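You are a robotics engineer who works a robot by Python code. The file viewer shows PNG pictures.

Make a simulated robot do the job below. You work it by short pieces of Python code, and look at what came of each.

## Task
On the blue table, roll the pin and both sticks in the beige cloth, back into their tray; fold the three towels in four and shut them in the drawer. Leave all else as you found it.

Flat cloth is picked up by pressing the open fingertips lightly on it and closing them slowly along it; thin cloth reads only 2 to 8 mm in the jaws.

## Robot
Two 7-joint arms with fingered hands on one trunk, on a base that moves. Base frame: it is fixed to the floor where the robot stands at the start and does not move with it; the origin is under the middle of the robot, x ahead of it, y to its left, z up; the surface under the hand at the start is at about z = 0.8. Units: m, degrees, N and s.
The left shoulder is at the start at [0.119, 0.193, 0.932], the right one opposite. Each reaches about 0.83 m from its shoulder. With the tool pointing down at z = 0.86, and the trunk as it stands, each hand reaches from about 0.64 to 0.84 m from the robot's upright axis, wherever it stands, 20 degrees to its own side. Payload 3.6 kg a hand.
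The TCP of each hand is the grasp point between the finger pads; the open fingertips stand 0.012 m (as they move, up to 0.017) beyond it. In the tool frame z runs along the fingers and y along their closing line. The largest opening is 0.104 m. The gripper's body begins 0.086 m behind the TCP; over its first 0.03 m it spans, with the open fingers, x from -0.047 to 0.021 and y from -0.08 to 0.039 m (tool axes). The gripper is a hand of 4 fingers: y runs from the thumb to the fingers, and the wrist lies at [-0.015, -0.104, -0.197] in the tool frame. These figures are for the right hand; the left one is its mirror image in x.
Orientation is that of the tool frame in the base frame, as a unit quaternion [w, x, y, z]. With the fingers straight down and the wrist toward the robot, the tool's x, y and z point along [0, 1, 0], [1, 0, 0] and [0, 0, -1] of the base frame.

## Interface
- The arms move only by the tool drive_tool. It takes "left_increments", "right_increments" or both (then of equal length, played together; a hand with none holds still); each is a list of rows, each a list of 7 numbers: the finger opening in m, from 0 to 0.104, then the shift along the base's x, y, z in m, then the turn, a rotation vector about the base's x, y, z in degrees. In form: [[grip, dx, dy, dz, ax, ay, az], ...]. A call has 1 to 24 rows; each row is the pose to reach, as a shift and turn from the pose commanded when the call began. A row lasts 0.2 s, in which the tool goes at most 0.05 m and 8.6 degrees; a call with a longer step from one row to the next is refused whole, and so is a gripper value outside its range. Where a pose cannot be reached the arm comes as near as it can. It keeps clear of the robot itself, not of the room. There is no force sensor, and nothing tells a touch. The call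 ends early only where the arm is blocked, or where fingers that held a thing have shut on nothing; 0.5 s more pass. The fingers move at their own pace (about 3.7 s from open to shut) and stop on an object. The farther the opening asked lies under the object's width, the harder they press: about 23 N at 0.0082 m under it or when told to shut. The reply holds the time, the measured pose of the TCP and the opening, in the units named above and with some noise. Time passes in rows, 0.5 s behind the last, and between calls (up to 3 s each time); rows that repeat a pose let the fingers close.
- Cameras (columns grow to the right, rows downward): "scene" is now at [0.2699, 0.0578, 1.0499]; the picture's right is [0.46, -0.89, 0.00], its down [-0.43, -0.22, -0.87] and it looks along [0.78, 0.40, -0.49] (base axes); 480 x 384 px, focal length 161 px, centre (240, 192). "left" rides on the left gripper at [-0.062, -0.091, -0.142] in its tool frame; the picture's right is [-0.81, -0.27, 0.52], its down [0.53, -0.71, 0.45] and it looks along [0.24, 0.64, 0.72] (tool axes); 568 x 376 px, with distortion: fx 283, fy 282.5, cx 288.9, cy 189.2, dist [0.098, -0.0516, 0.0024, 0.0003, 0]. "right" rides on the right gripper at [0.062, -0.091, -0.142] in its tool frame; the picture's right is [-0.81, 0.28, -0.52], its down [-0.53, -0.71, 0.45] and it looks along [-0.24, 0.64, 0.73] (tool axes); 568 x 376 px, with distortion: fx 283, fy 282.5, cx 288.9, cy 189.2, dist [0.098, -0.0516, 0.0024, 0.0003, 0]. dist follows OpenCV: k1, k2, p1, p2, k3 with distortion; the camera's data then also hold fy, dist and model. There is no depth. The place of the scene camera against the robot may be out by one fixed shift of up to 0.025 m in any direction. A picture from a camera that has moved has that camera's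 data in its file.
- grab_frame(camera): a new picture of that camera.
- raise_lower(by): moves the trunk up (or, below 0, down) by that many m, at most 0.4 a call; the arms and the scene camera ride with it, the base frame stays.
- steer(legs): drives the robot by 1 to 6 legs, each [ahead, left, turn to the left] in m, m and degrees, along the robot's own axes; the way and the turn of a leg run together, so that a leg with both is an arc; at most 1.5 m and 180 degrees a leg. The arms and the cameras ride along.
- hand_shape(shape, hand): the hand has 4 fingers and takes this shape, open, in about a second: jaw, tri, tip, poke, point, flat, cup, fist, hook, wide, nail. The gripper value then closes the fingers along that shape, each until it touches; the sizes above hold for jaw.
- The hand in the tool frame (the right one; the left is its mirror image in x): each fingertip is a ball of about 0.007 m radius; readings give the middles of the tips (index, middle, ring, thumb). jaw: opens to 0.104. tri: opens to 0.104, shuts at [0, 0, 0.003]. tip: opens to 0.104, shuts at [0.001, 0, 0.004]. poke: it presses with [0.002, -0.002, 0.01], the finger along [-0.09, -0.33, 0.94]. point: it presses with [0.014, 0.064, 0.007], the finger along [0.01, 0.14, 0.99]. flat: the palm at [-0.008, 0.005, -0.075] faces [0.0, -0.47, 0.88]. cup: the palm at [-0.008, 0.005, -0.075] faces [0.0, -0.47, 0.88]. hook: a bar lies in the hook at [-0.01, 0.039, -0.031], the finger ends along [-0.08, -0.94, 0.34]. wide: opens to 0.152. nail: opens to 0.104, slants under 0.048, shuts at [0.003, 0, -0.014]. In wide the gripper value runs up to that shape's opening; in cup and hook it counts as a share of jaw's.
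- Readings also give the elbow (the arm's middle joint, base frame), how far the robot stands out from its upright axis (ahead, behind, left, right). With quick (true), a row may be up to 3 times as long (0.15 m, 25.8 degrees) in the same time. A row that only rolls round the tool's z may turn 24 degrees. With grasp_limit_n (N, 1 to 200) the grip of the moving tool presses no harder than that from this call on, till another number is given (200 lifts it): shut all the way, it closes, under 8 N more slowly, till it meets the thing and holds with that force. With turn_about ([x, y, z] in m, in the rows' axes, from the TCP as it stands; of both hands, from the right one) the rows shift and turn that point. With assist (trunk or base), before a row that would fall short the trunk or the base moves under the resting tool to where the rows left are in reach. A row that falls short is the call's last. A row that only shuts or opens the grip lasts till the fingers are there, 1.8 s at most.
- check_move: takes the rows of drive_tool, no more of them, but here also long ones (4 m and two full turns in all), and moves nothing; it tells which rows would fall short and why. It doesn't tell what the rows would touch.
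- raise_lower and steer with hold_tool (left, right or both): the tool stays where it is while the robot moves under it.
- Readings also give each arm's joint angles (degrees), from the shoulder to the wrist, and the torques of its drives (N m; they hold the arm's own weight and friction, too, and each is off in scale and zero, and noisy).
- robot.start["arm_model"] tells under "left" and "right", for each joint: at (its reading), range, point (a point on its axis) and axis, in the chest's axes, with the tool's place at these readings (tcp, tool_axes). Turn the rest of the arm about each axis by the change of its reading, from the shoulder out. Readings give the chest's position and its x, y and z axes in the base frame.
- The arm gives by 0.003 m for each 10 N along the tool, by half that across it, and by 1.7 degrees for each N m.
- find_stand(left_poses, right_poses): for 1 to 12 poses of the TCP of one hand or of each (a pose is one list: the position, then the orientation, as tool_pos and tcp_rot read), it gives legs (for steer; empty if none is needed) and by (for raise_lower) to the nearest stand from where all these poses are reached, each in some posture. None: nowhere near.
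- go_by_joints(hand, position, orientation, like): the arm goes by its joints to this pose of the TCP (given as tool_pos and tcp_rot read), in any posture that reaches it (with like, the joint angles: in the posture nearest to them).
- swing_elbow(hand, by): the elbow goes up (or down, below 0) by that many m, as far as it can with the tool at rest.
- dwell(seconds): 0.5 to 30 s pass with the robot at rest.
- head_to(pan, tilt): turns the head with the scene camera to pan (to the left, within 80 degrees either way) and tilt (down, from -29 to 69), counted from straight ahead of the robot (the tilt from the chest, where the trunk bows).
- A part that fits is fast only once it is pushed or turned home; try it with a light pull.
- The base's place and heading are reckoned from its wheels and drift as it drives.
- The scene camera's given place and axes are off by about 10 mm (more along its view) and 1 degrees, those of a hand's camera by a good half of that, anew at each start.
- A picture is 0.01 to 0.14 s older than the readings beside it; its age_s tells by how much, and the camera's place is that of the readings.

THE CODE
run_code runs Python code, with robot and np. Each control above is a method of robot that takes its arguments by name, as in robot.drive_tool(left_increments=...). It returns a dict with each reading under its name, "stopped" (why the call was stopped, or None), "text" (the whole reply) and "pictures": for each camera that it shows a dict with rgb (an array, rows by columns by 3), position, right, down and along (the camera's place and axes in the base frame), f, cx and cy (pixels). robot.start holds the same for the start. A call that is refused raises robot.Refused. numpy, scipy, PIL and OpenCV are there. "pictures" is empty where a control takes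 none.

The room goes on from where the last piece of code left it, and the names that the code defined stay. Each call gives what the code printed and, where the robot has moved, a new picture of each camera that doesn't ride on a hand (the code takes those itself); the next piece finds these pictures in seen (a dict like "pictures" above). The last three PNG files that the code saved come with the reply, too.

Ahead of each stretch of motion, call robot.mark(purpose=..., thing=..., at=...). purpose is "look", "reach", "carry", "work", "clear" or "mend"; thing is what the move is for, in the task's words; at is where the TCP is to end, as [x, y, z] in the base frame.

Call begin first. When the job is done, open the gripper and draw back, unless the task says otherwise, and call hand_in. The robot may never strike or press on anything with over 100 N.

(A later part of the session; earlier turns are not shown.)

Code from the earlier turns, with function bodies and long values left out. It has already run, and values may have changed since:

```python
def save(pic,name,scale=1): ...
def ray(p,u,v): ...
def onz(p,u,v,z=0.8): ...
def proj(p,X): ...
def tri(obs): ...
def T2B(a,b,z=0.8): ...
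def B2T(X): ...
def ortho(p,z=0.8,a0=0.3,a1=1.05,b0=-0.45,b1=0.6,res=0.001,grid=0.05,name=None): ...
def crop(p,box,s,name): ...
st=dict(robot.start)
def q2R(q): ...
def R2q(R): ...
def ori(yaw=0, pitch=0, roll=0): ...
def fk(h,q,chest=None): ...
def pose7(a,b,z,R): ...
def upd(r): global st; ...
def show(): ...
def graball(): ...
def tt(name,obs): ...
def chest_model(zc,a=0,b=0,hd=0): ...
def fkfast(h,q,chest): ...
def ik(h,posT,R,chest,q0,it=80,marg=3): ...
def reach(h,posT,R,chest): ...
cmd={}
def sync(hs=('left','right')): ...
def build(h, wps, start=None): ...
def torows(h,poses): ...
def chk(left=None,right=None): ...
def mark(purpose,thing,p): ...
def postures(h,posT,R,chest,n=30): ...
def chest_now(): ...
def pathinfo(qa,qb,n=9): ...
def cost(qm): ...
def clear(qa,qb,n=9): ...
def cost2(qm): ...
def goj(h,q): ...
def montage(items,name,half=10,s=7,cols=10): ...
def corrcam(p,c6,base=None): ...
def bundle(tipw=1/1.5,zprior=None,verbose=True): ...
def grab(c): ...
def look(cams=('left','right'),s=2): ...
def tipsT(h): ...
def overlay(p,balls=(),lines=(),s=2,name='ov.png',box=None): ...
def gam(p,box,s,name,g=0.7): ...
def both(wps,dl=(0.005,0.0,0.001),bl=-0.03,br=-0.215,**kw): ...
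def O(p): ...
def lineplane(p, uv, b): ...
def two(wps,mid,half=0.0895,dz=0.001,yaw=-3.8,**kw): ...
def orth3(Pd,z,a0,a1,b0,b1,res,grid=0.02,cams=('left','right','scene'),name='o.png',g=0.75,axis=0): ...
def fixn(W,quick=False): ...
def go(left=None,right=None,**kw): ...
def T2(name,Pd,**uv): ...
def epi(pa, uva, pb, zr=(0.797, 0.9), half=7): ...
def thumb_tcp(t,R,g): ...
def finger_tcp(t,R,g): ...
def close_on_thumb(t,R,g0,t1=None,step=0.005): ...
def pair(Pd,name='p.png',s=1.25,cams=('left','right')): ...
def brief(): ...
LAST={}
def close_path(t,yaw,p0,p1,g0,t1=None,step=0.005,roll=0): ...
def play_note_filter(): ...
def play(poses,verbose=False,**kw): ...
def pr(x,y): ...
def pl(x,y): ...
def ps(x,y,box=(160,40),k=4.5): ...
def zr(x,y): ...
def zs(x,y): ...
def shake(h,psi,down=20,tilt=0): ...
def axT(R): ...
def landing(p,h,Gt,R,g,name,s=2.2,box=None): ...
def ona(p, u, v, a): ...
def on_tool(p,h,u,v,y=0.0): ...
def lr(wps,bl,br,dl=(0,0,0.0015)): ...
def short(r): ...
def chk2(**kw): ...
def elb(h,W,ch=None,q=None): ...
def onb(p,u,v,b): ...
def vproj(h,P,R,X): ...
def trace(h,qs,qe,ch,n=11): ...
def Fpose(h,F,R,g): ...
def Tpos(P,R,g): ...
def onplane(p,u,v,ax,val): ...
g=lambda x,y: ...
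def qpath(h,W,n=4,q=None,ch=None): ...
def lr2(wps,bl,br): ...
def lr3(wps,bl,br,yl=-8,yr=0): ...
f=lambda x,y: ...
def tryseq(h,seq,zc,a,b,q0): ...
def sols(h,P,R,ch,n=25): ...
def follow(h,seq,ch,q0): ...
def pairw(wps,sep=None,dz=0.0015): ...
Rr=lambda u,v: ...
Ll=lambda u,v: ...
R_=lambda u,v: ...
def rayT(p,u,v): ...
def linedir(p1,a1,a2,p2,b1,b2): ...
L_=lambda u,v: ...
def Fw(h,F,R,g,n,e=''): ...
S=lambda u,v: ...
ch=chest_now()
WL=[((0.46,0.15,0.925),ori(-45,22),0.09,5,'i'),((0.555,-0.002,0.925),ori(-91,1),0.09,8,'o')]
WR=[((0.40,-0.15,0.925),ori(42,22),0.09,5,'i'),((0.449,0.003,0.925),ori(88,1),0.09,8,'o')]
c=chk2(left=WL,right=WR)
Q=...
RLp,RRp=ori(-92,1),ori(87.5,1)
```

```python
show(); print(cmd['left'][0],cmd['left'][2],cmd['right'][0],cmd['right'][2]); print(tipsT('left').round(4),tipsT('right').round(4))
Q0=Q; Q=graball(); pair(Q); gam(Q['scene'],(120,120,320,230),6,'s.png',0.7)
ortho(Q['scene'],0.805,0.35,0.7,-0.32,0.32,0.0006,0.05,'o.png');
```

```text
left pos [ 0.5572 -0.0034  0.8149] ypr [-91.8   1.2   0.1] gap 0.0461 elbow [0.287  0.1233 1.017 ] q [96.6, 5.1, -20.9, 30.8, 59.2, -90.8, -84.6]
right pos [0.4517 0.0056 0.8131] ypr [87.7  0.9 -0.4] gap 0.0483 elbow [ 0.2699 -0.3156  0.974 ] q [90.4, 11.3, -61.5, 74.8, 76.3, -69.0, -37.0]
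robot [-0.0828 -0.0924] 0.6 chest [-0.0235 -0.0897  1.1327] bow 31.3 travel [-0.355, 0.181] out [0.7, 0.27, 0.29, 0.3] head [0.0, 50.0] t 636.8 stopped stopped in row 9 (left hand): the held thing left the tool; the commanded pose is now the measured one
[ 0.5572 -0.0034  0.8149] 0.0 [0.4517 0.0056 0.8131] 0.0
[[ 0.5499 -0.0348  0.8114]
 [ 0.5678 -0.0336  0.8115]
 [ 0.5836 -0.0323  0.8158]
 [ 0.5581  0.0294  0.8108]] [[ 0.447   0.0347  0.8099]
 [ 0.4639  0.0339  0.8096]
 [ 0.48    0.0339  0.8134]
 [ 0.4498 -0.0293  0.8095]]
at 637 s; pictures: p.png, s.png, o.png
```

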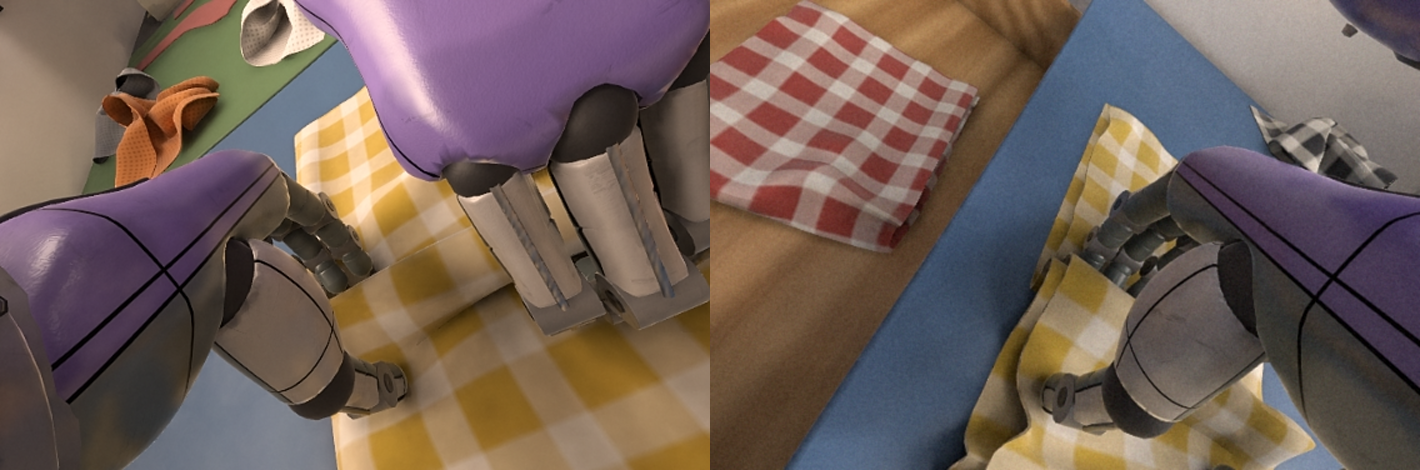

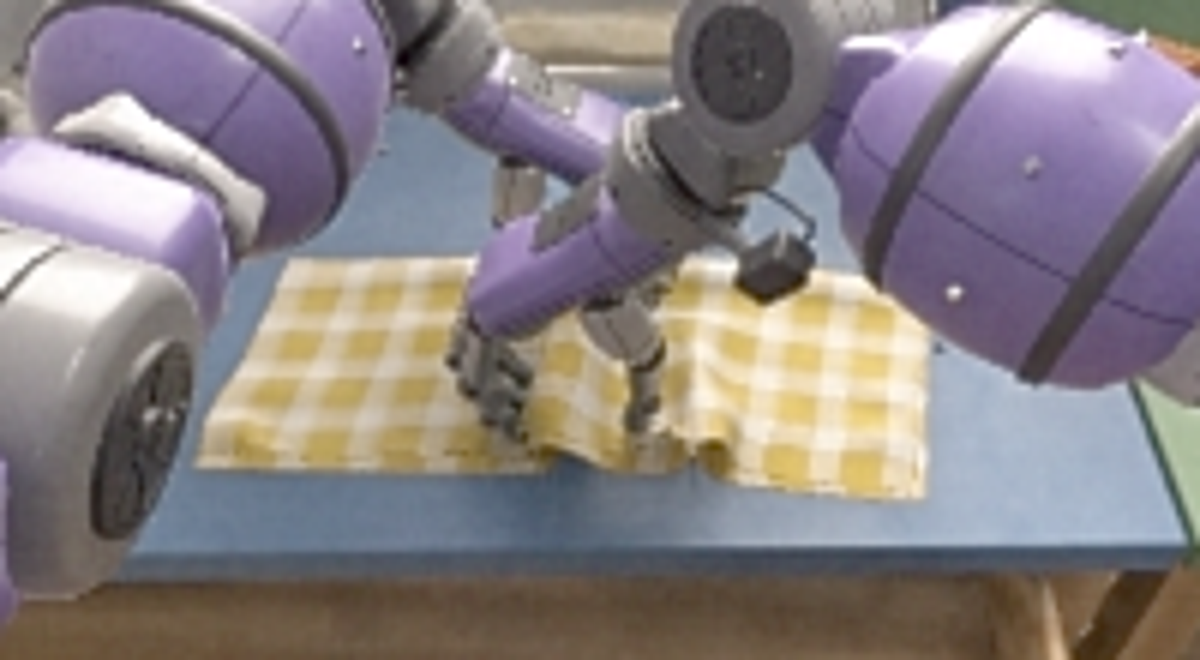

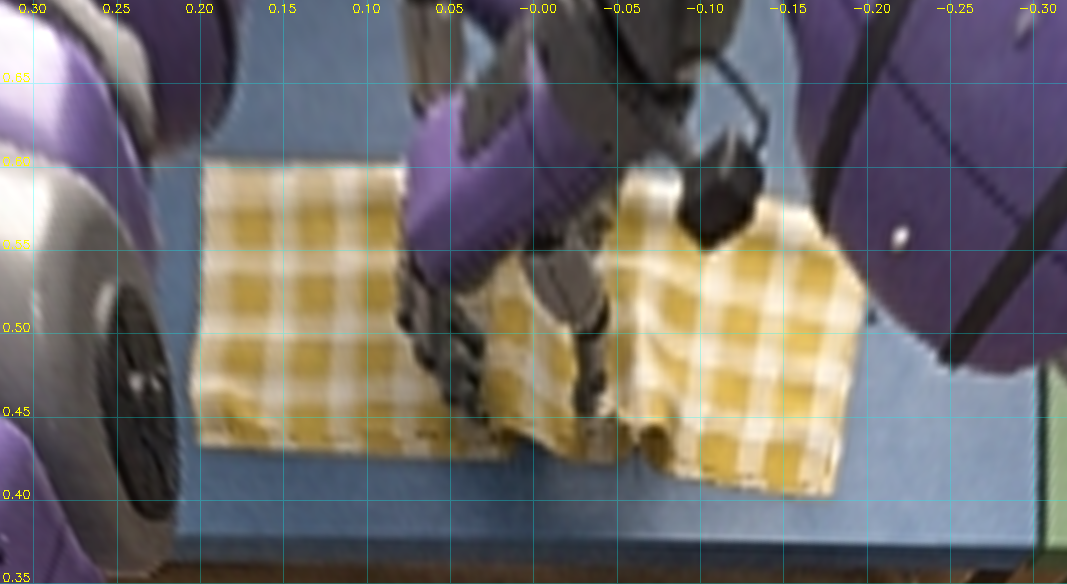

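```python
cmd['left'][2]=0.046; cmd['right'][2]=0.048
mark('work','yellow towel',(0.451,0.004,0.811))
go(left=[((0.556,-0.002,0.8125),RLp,0.042,1,'g'),((0.556,-0.002,0.8122),RLp,0.0,8,'g'),(None,None,0.0,3,'')],right=[((0.451,0.004,0.811),RRp,0.043,1,'g'),((0.451,0.003,0.8107),RRp,0.0,8,'g'),(None,None,0.0,3,'')],grasp_limit_n=14); brief()
print(tipsT('left').round(4),tipsT('right').round(4))
Q=graball(); pair(Q); gam(Q['scene'],(120,120,320,230),6,'s.png',0.7)
ortho(Q['scene'],0.805,0.35,0.7,-0.32,0.32,0.0006,0.05,'o.png');
```

```text
left [ 0.5561 -0.002   0.8142] gap 0.0432 err [ 0.1 -0.   2. ] elb [0.29 0.12 1.02]
right [0.4513 0.0028 0.8126] gap 0.0061 err [ 0.3 -0.2  1.9] elb [ 0.27 -0.32  0.97]
[[ 0.5487 -0.0303  0.8104]
 [ 0.5662 -0.0304  0.8103]
 [ 0.5825 -0.031   0.815 ]
 [ 0.5575  0.0271  0.8102]] [[ 0.4463  0.0124  0.8086]
 [ 0.4628  0.0116  0.8097]
 [ 0.4789  0.0072  0.8122]
 [ 0.4493 -0.0042  0.8105]]
at 678 s; pictures: scene, p.png, s.png, o.png
```

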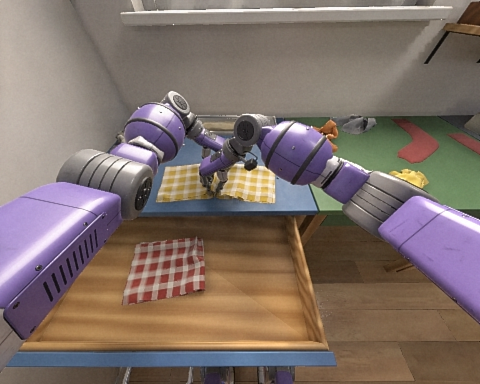

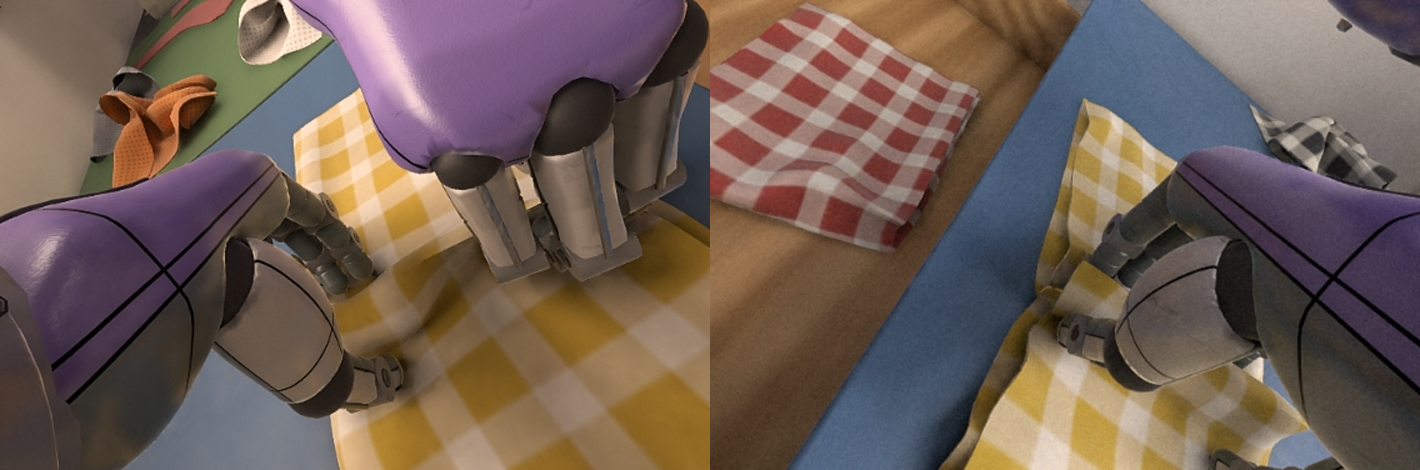

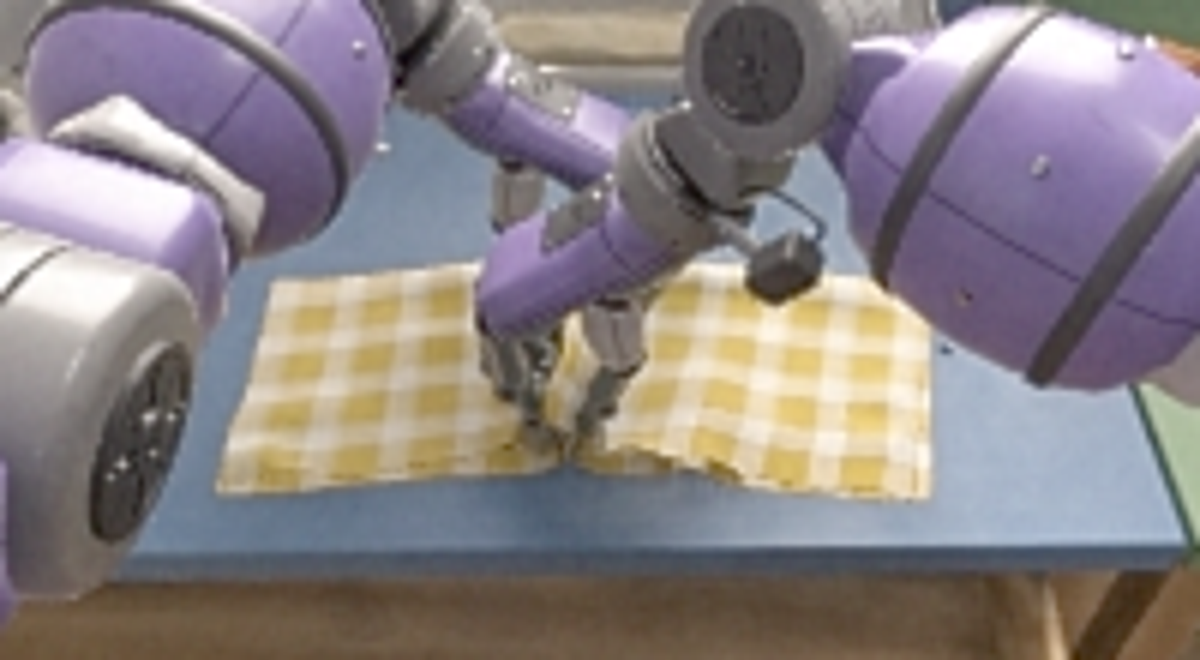

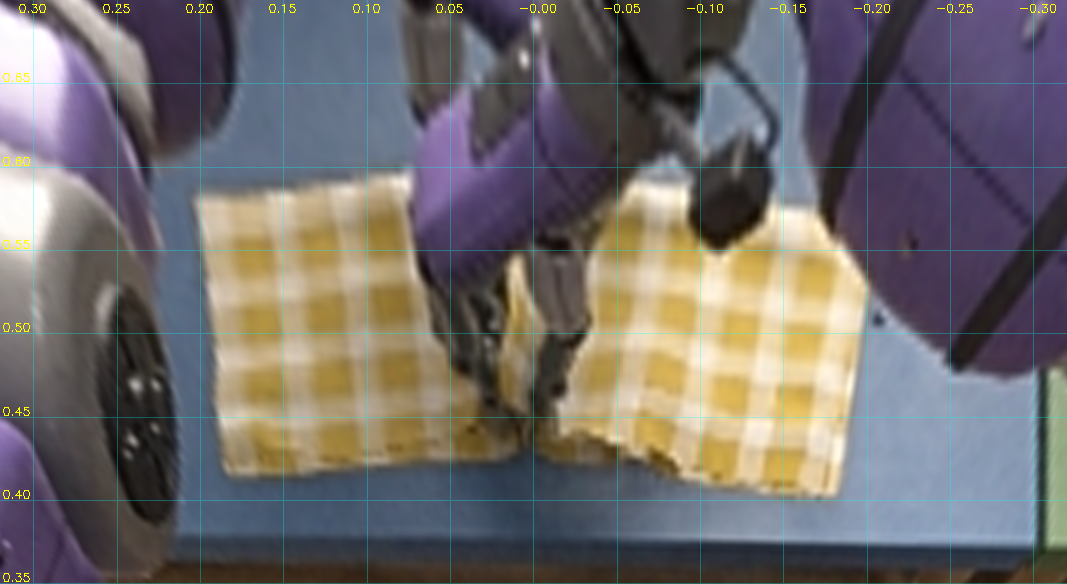

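```python
print(LAST['r']['text'][:600])
mark('mend','yellow towel',(0.556,-0.002,0.8135))
r=go(left=[((0.556,-0.002,0.8132),RLp,0.0,2,''),((0.556,-0.002,0.8135),RLp,0.0,6,'')],grasp_limit_n=22); brief()
print(tipsT('left').round(4),st['clock'])
Q=graball(); pair(Q); ortho(Q['scene'],0.805,0.35,0.7,-0.32,0.32,0.0006,0.05,'o.png');
```

```text
clock: 677.9
left_tool_pos: [0.5049, 0.2332, 0.8142]
left_tcp_rot: [0.009, 0.98, 0.2, 0.002]
left_finger_gap: 0.0432
left_shape: jaw
left_fingertips: [[-0.0065, 0.0284, 0.0043], [0.011, 0.0279, 0.0044], [0.0273, 0.0281, -0.0003], [0.0004, -0.0292, 0.0035]]
left_joint angles: [96.5, 5.2, -21.0, 30.9, 59.2, -90.9, -84.6]
left_joint torques: [13.6, 1.2, 1.52, 5.77, -0.06, 0.13, -0.04]
left_elbow: [0.208, 0.233, 1.016]
right_tool_pos: [0.4078, 0.1933, 0.8126]
right_tcp_rot: [-0.002, -0.196, 0.981, 0.009]
right_finger_gap: 0.0061
right_shape: jaw
right_fingertips: [[0.0054, 0.0093, 0.0042], [-0.011
left [ 0.5565 -0.0018  0.8145] gap 0.0426 err [0.5 0.2 1. ] elb [0.29 0.12 1.02]
right [0.4513 0.0028 0.8126] gap 0.0061 err [ 0.3 -0.2  1.9] elb [ 0.27 -0.32  0.97]
[[ 0.549  -0.0301  0.8107]
 [ 0.5666 -0.0309  0.8109]
 [ 0.5828 -0.0308  0.8153]
 [ 0.5578  0.0273  0.8105]] 679.5
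at 680 s; pictures: scene, p.png, o.png
```

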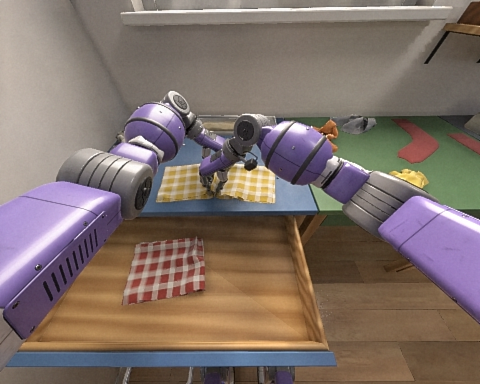

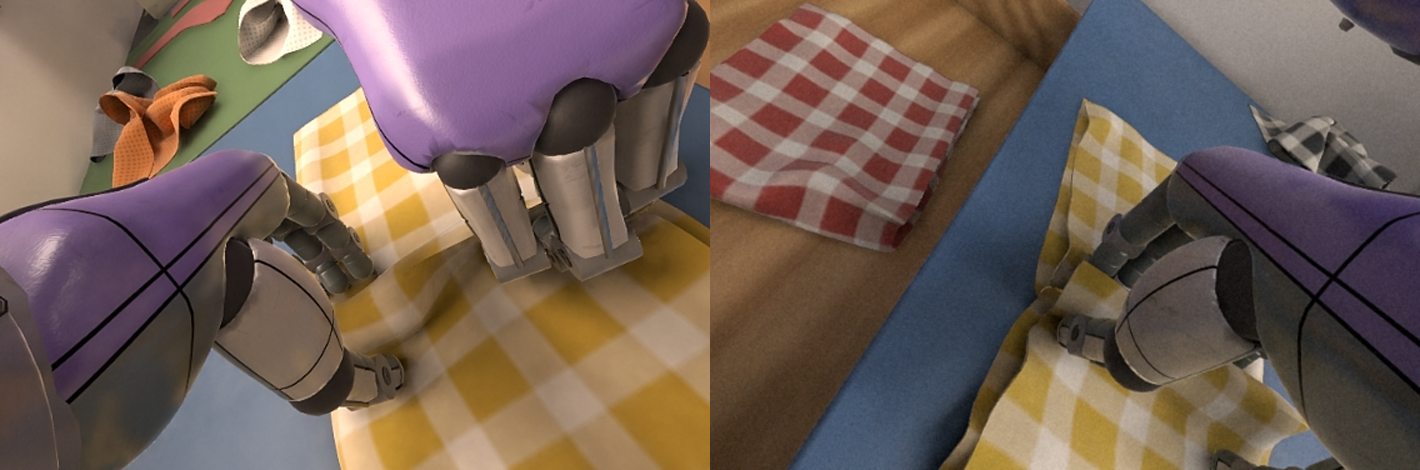

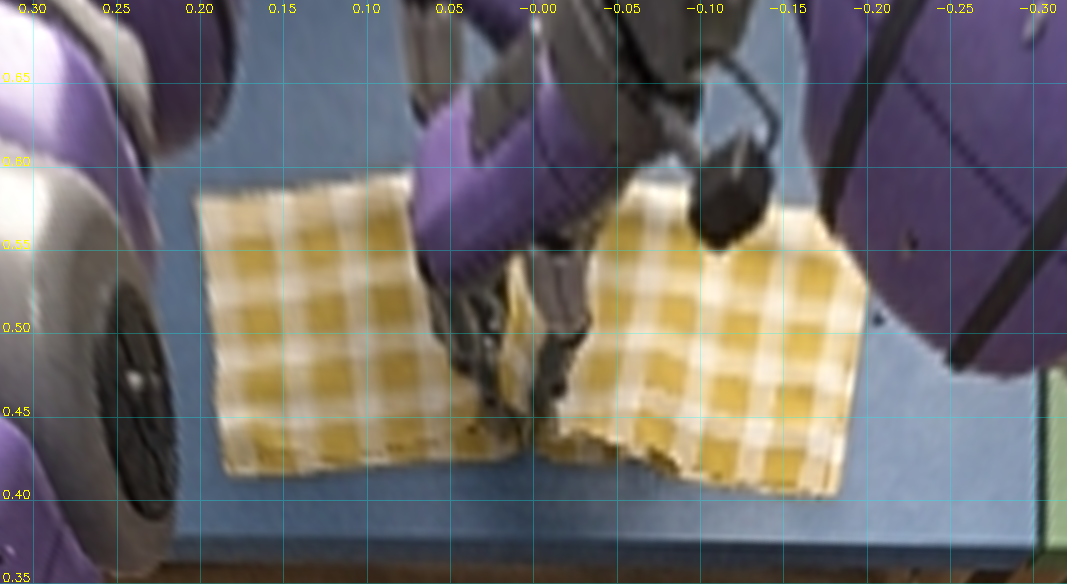

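```python
r=go(left=[((0.556,-0.002,0.8155),RLp,0.051,2,''),((0.556,-0.002,0.8145),RLp,0.044,2,'g'),((0.556,-0.002,0.8135),RLp,0.0,8,'g'),((0.556,-0.002,0.8135),RLp,0.0,2,'')],grasp_limit_n=14); brief()
print(tipsT('left').round(4),st['clock'])
Q=graball(); pair(Q); ortho(Q['scene'],0.805,0.35,0.7,-0.32,0.32,0.0006,0.05,'o.png');
```

```text
left [ 0.5557 -0.0014  0.8133] gap 0.0125 err [-0.3  0.6 -0.2] elb [0.29 0.12 1.02]
right [0.4513 0.0028 0.8126] gap 0.0061 err [ 0.3 -0.2  1.9] elb [ 0.27 -0.32  0.97]
[[ 0.549  -0.0125  0.8102]
 [ 0.5664 -0.0132  0.8107]
 [ 0.5836 -0.0115  0.8133]
 [ 0.5551  0.0026  0.8133]] 682.7
at 683 s; pictures: scene, p.png, o.png
```

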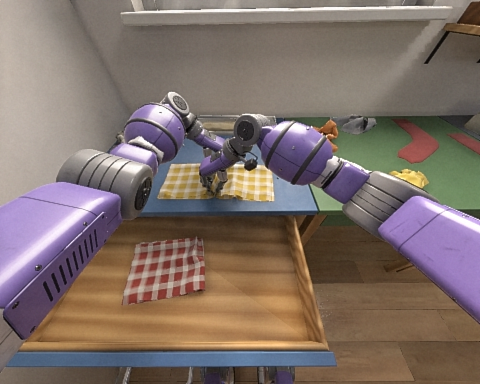

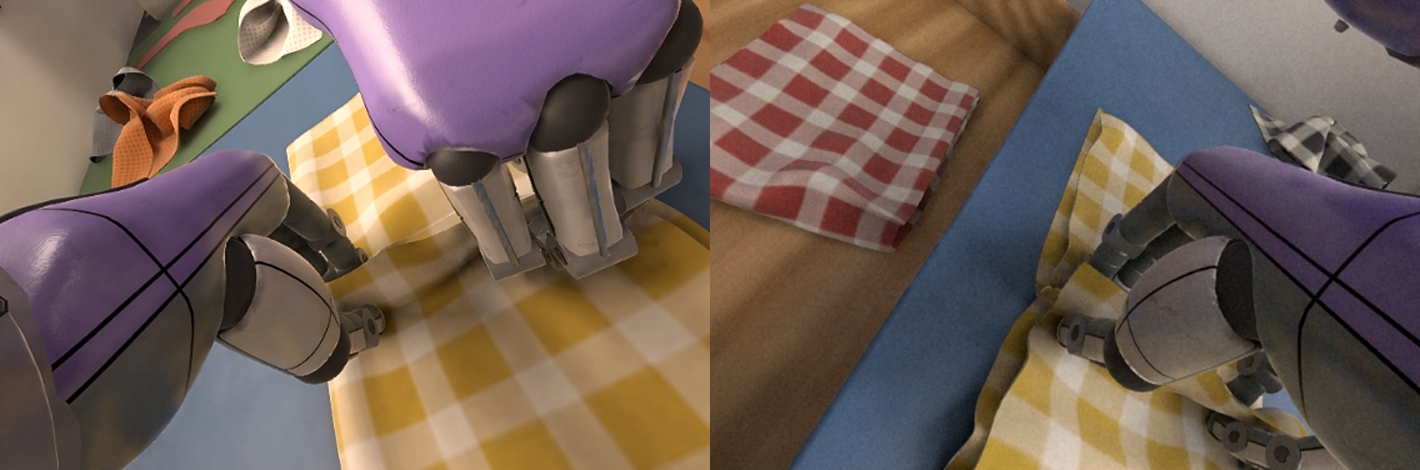

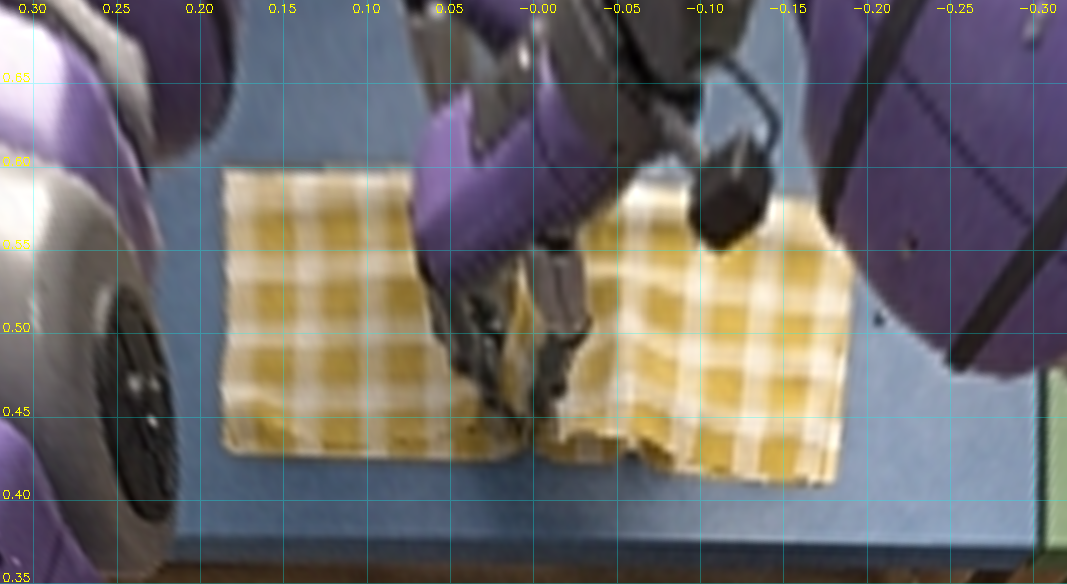

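```python
SEP=0.105
mark('work','yellow towel',(0.445,0.0,0.92))
go(left=[((0.555,-0.001,0.84),ori(-91,0),0.0,3,'i'),((0.55,0.0,0.92),ori(-90,0),0.0,4,'o')],right=[((0.45,0.002,0.839),ori(89,0),0.0,3,'i'),((0.445,0.0,0.92),ori(90,0),0.0,4,'o')]); brief()
Q=graball(); pair(Q); gam(Q['scene'],(120,100,320,230),6,'s.png',0.7);
```

```text
left [0.5499 0.0009 0.9178] gap 0.0093 err [-0.1  0.9 -2.2] elb [0.29 0.16 1.04]
right [0.4448 0.0003 0.9192] gap 0.0061 err [-0.2  0.3 -0.8] elb [ 0.29 -0.32  1.02]
at 685 s; pictures: scene, p.png, s.png
```

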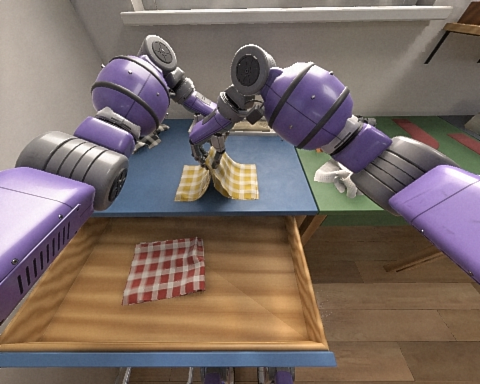

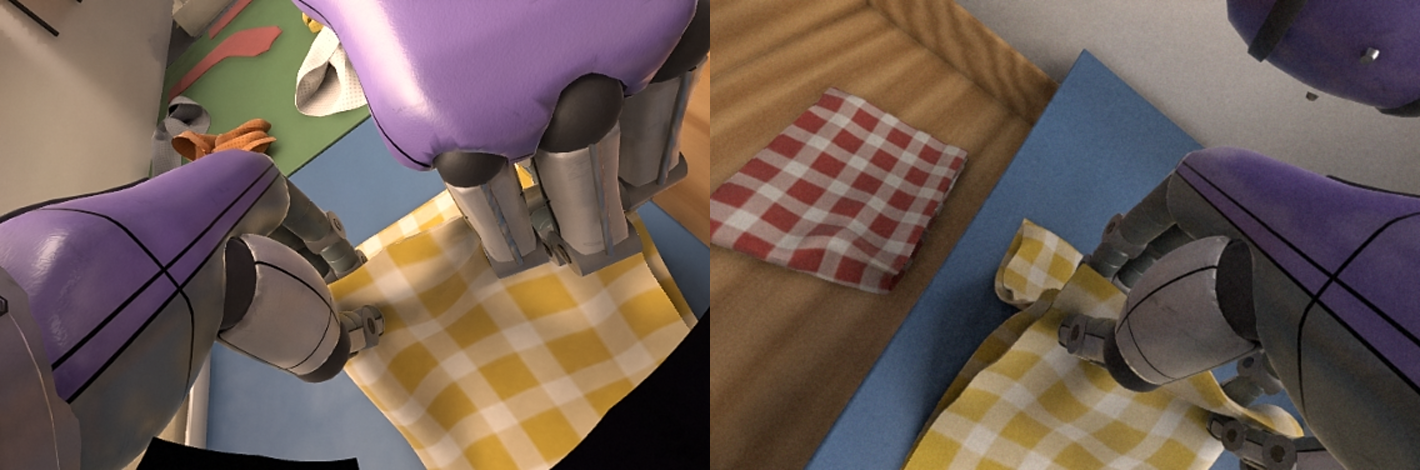

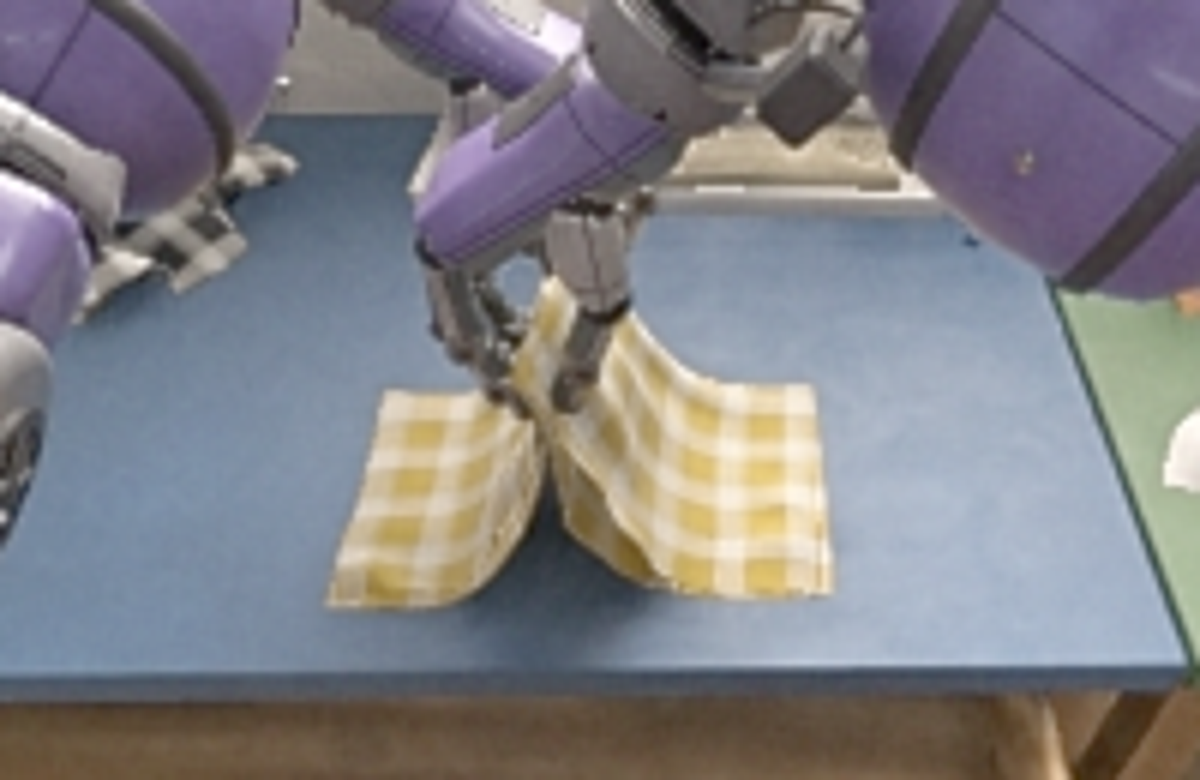

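```python
print(B2T(onz(Q['scene'],120+330/6,100+603/6,0.803)).round(3),B2T(onz(Q['scene'],120+832/6,100+595/6,0.803)).round(3))
mark('carry','yellow towel',(0.445,0.0,1.005))
upd(robot.raise_lower(by=0.085)); sync(['left','right']); cmd['left'][2]=cmd['right'][2]=0.0; show()
Q=graball(); pair(Q); gam(Q['scene'],(160,110,290,230),8,'s.png',0.7);
```

```text
[0.421 0.126 0.803] [ 0.419 -0.135  0.803]
left pos [0.5499 0.001  1.0011] ypr [-89.9   0.1  -0.2] gap 0.0093 elbow [0.2811 0.1248 1.147 ] q [97.8, 5.3, -18.9, 34.2, 57.9, -99.1, -75.6]
right pos [ 0.4452 -0.0003  1.0024] ypr [90.2  0.1 -0. ] gap 0.0061 elbow [ 0.2655 -0.2871  1.086 ] q [87.5, 5.1, -45.2, 74.1, 71.9, -88.0, -37.0]
robot [-0.0828 -0.0924] 0.6 chest [-0.0416 -0.0896  1.2179] bow 24.4 travel [-0.44, 0.096] out [0.7, 0.26, 0.29, 0.27] head [0.0, 50.0] t 686.5 stopped None
at 687 s; pictures: scene, p.png, s.png
```

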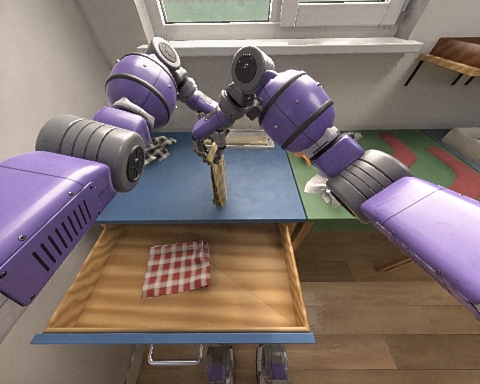

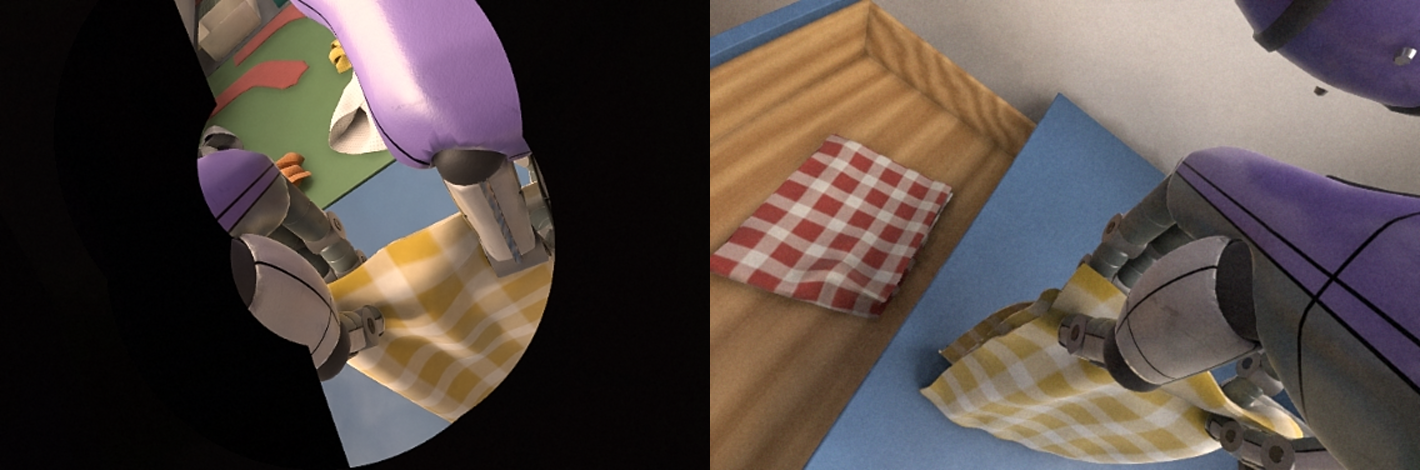

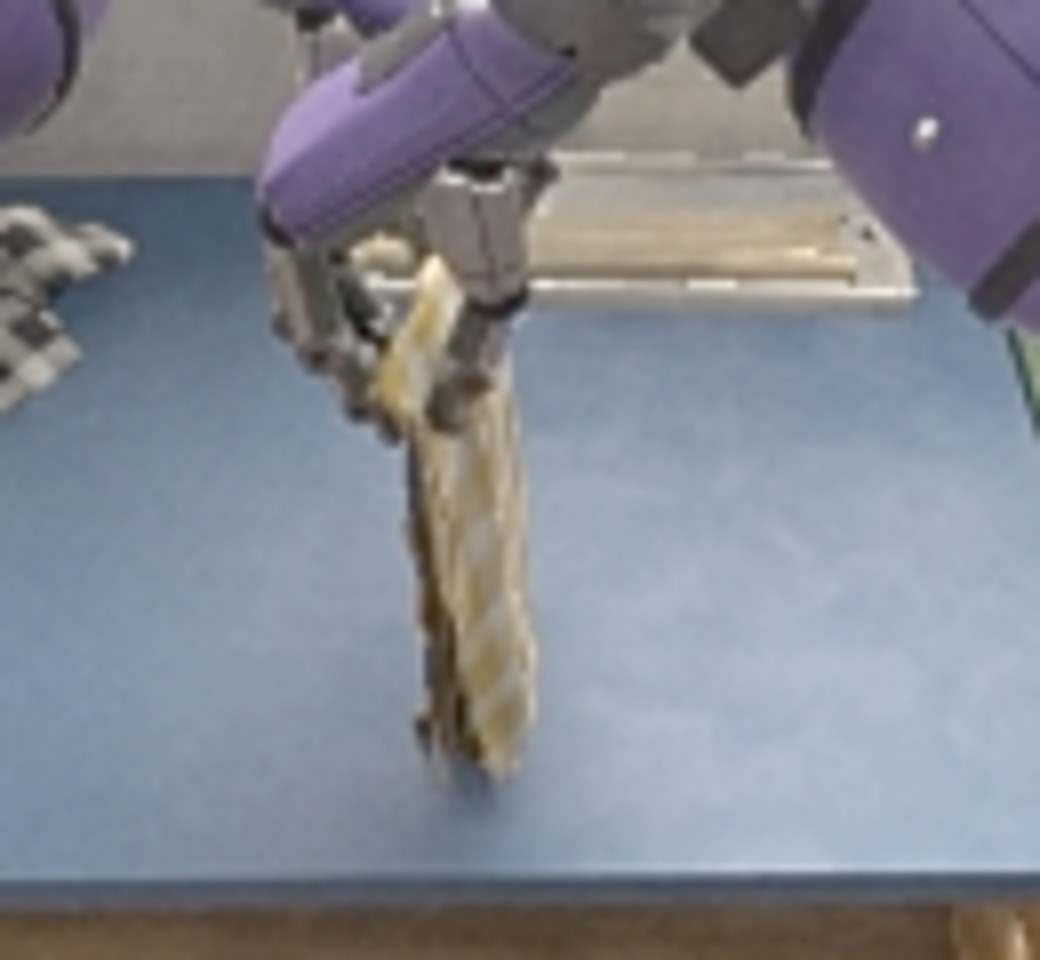

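```python
W=pairw([(0.39,0.025,1.02,2,0.0,3,'i'),(0.25,0.085,1.015,8,0.0,5,''),(0.21,0.11,0.945,14,0.0,3,''),(0.208,0.115,0.897,17,0.0,3,''),(0.208,0.072,0.877,17,0.0,1,''),(0.208,0.03,0.86,17,0.0,1,''),(0.208,-0.02,0.833,16,0.0,3,'o')],dz=0)
for h in W: print(elb(h,W[h]))
c=chk2(**W); print(c)
if c.startswith('every'):
    mark('carry','yellow towel',(0.208,-0.02,0.833))
    go(**W); brief()
    Q=graball(); gam(Q['scene'],(140,200,320,330),6,'s.png',0.8); gam(Q['right'],(100,100,568,376),2.8,'r.png',0.6); gam(Q['left'],(100,100,568,376),2.8,'l.png',0.6)
```

```text
[(0.0, 0.16, 65), (0.0, 0.28, 108), (0.0, 0.3, 117), (0.0, 0.3, 115), (0.0, 0.28, 115), (0.0, 0.25, 113), (0.0, 0.22, 109)]
[(0.0, -0.29, 88), (0.0, -0.27, 115), (0.0, -0.28, 117), (0.0, -0.3, 114), (0.0, -0.35, 118), (0.0, -0.39, 120), (0.0, -0.43, 121)]
every row is in reach
left [ 0.3129 -0.0204  0.8352] gap 0.0093 err [-0.1 -0.4  2.2] elb [0.15 0.25 1.  ]
right [ 0.2083 -0.0196  0.8345] gap 0.0051 err [0.3 0.4 1.5] elb [ 0.1  -0.44  0.97]
at 693 s; pictures: scene, s.png, r.png, l.png
```

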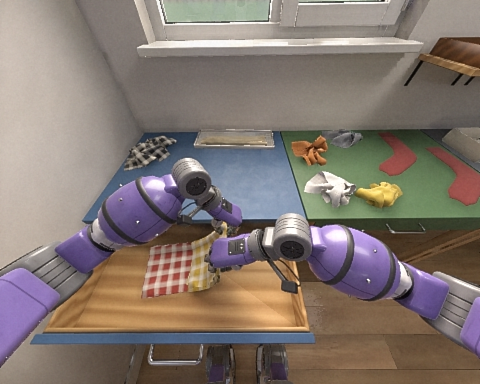

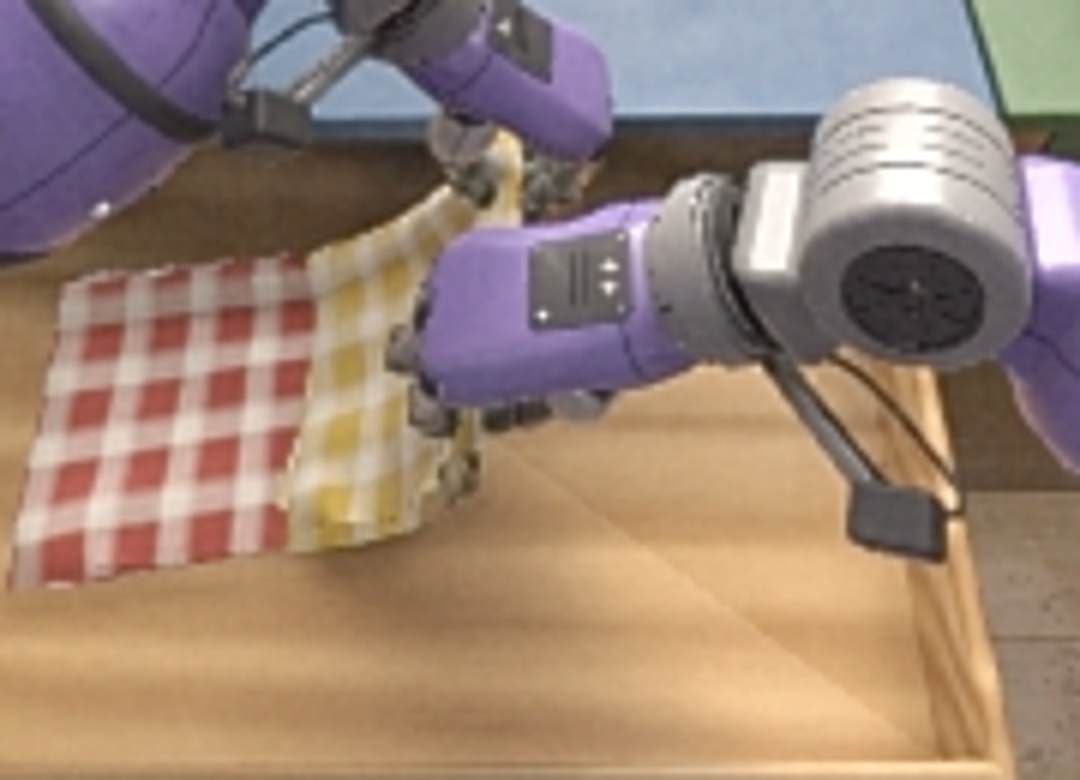

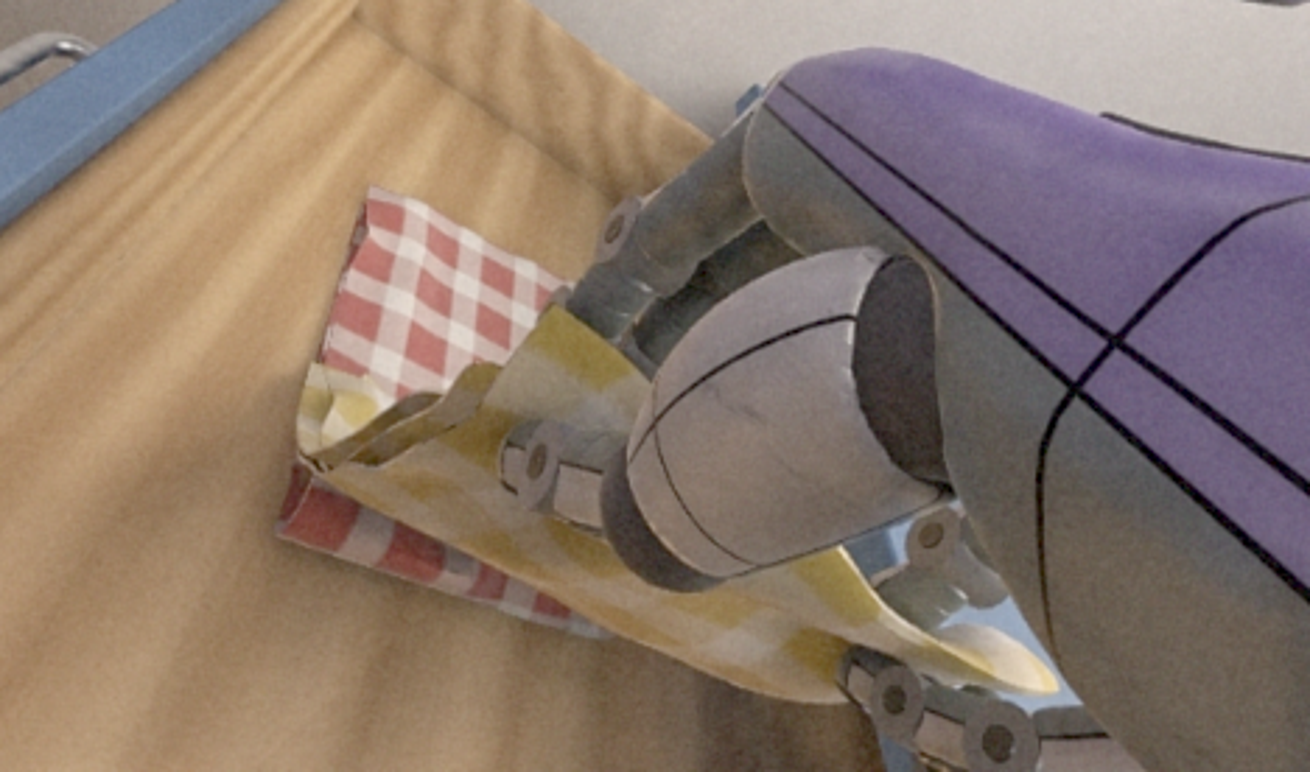

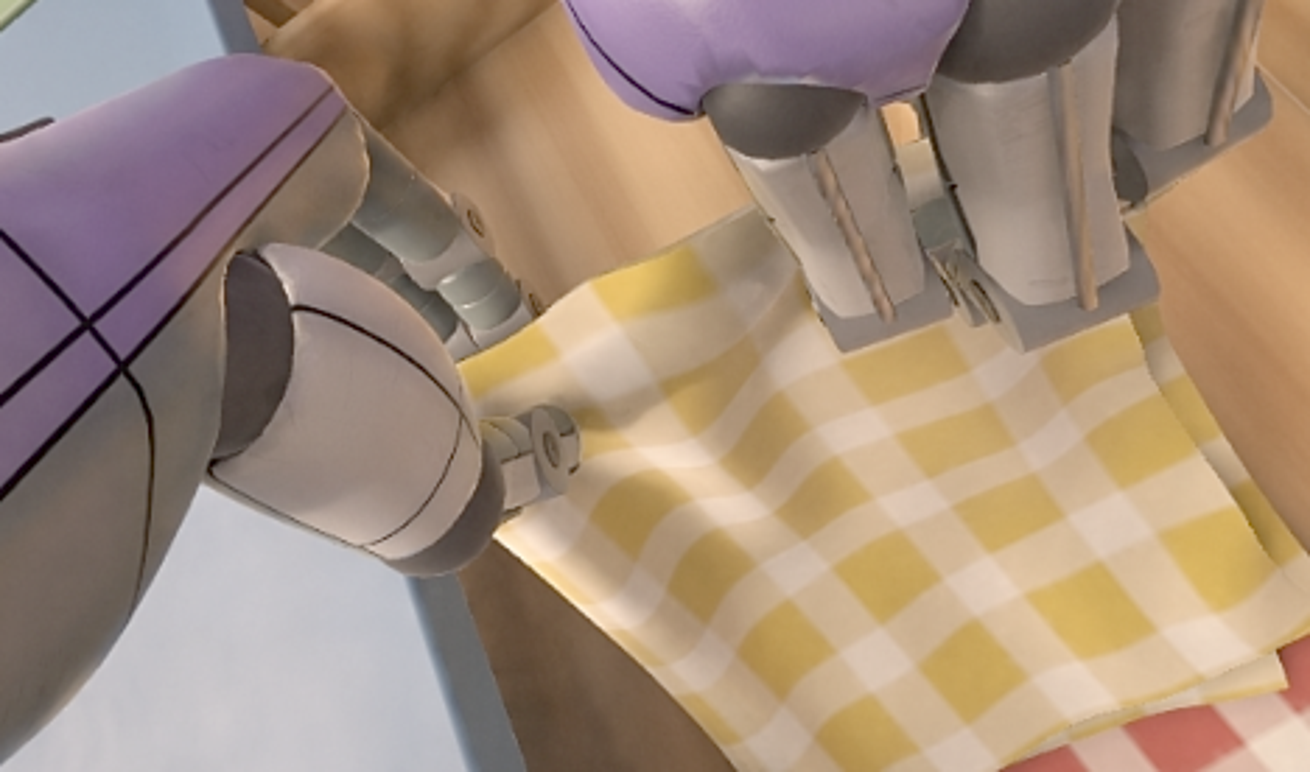

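```python
W=pairw([(0.208,-0.085,0.795,17,0.0,3,'i'),(0.208,-0.135,0.748,16,0.0,3,''),(0.208,-0.153,0.712,10,0.0,3,'o')],dz=0)
for h in W: print(elb(h,W[h]))
mark('carry','yellow towel',(0.208,-0.153,0.712))
go(**W); brief()
Q=graball(); gam(Q['scene'],(140,200,340,330),6,'s.png',0.8); pair(Q)
```

```text
[(0.0, 0.19, 100), (0.0, 0.15, 88), (0.0, 0.14, 82)]
[(0.0, -0.49, 118), (0.0, -0.51, 111), (0.0, -0.5, 106)]
left [ 0.3131 -0.1533  0.714 ] gap 0.0093 err [ 0.1 -0.3  2. ] elb [0.15 0.14 0.95]
right [ 0.2081 -0.1517  0.714 ] gap 0.0051 err [0.1 1.3 2. ] elb [ 0.06 -0.5   1.  ]
at 695 s; pictures: scene, s.png, p.png
```

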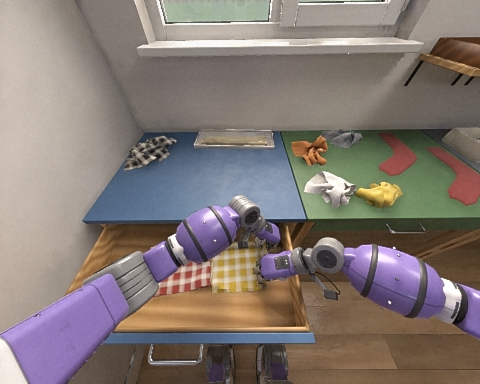

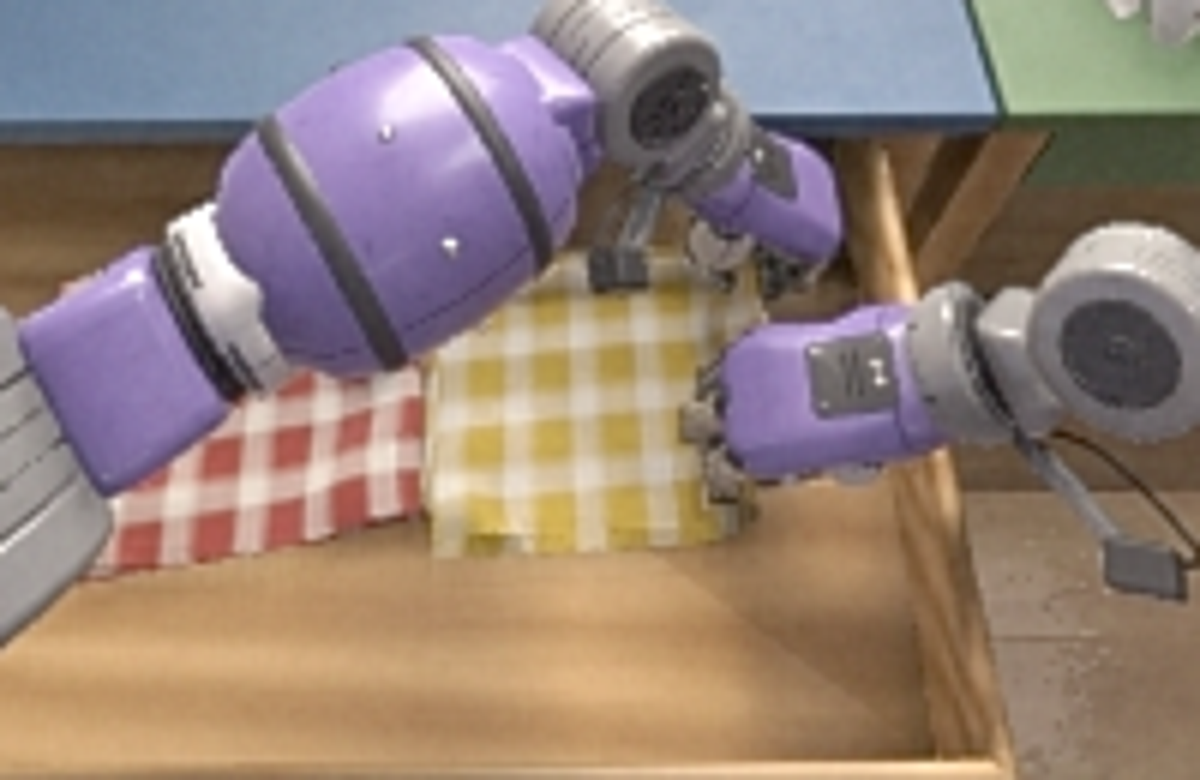

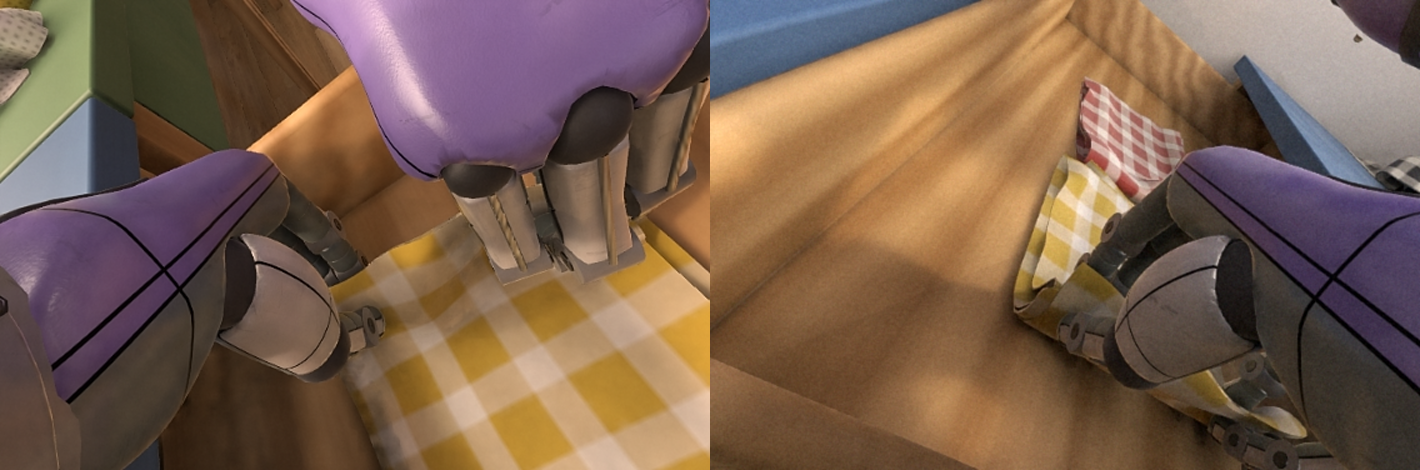

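```python
mark('clear','yellow towel',(0.208,-0.18,0.80))
W=pairw([(0.208,-0.153,0.715,10,0.024,4,''),(0.208,-0.159,0.73,11,0.024,2,'i'),(0.208,-0.178,0.749,13,0.024,2,''),(0.208,-0.182,0.80,12,0.026,3,'o')],dz=0)
go(**W); brief()
Q=graball(); gam(Q['scene'],(140,200,340,330),6,'s.png',0.8); pair(Q)
```

```text
left [ 0.3124 -0.1817  0.8021] gap 0.0253 err [-0.6  0.3  2.1] elb [0.18 0.12 0.97]
right [ 0.2077 -0.1812  0.8021] gap 0.0256 err [-0.3  0.8  2.1] elb [ 0.05 -0.54  1.05]
at 699 s; pictures: scene, s.png, p.png
```

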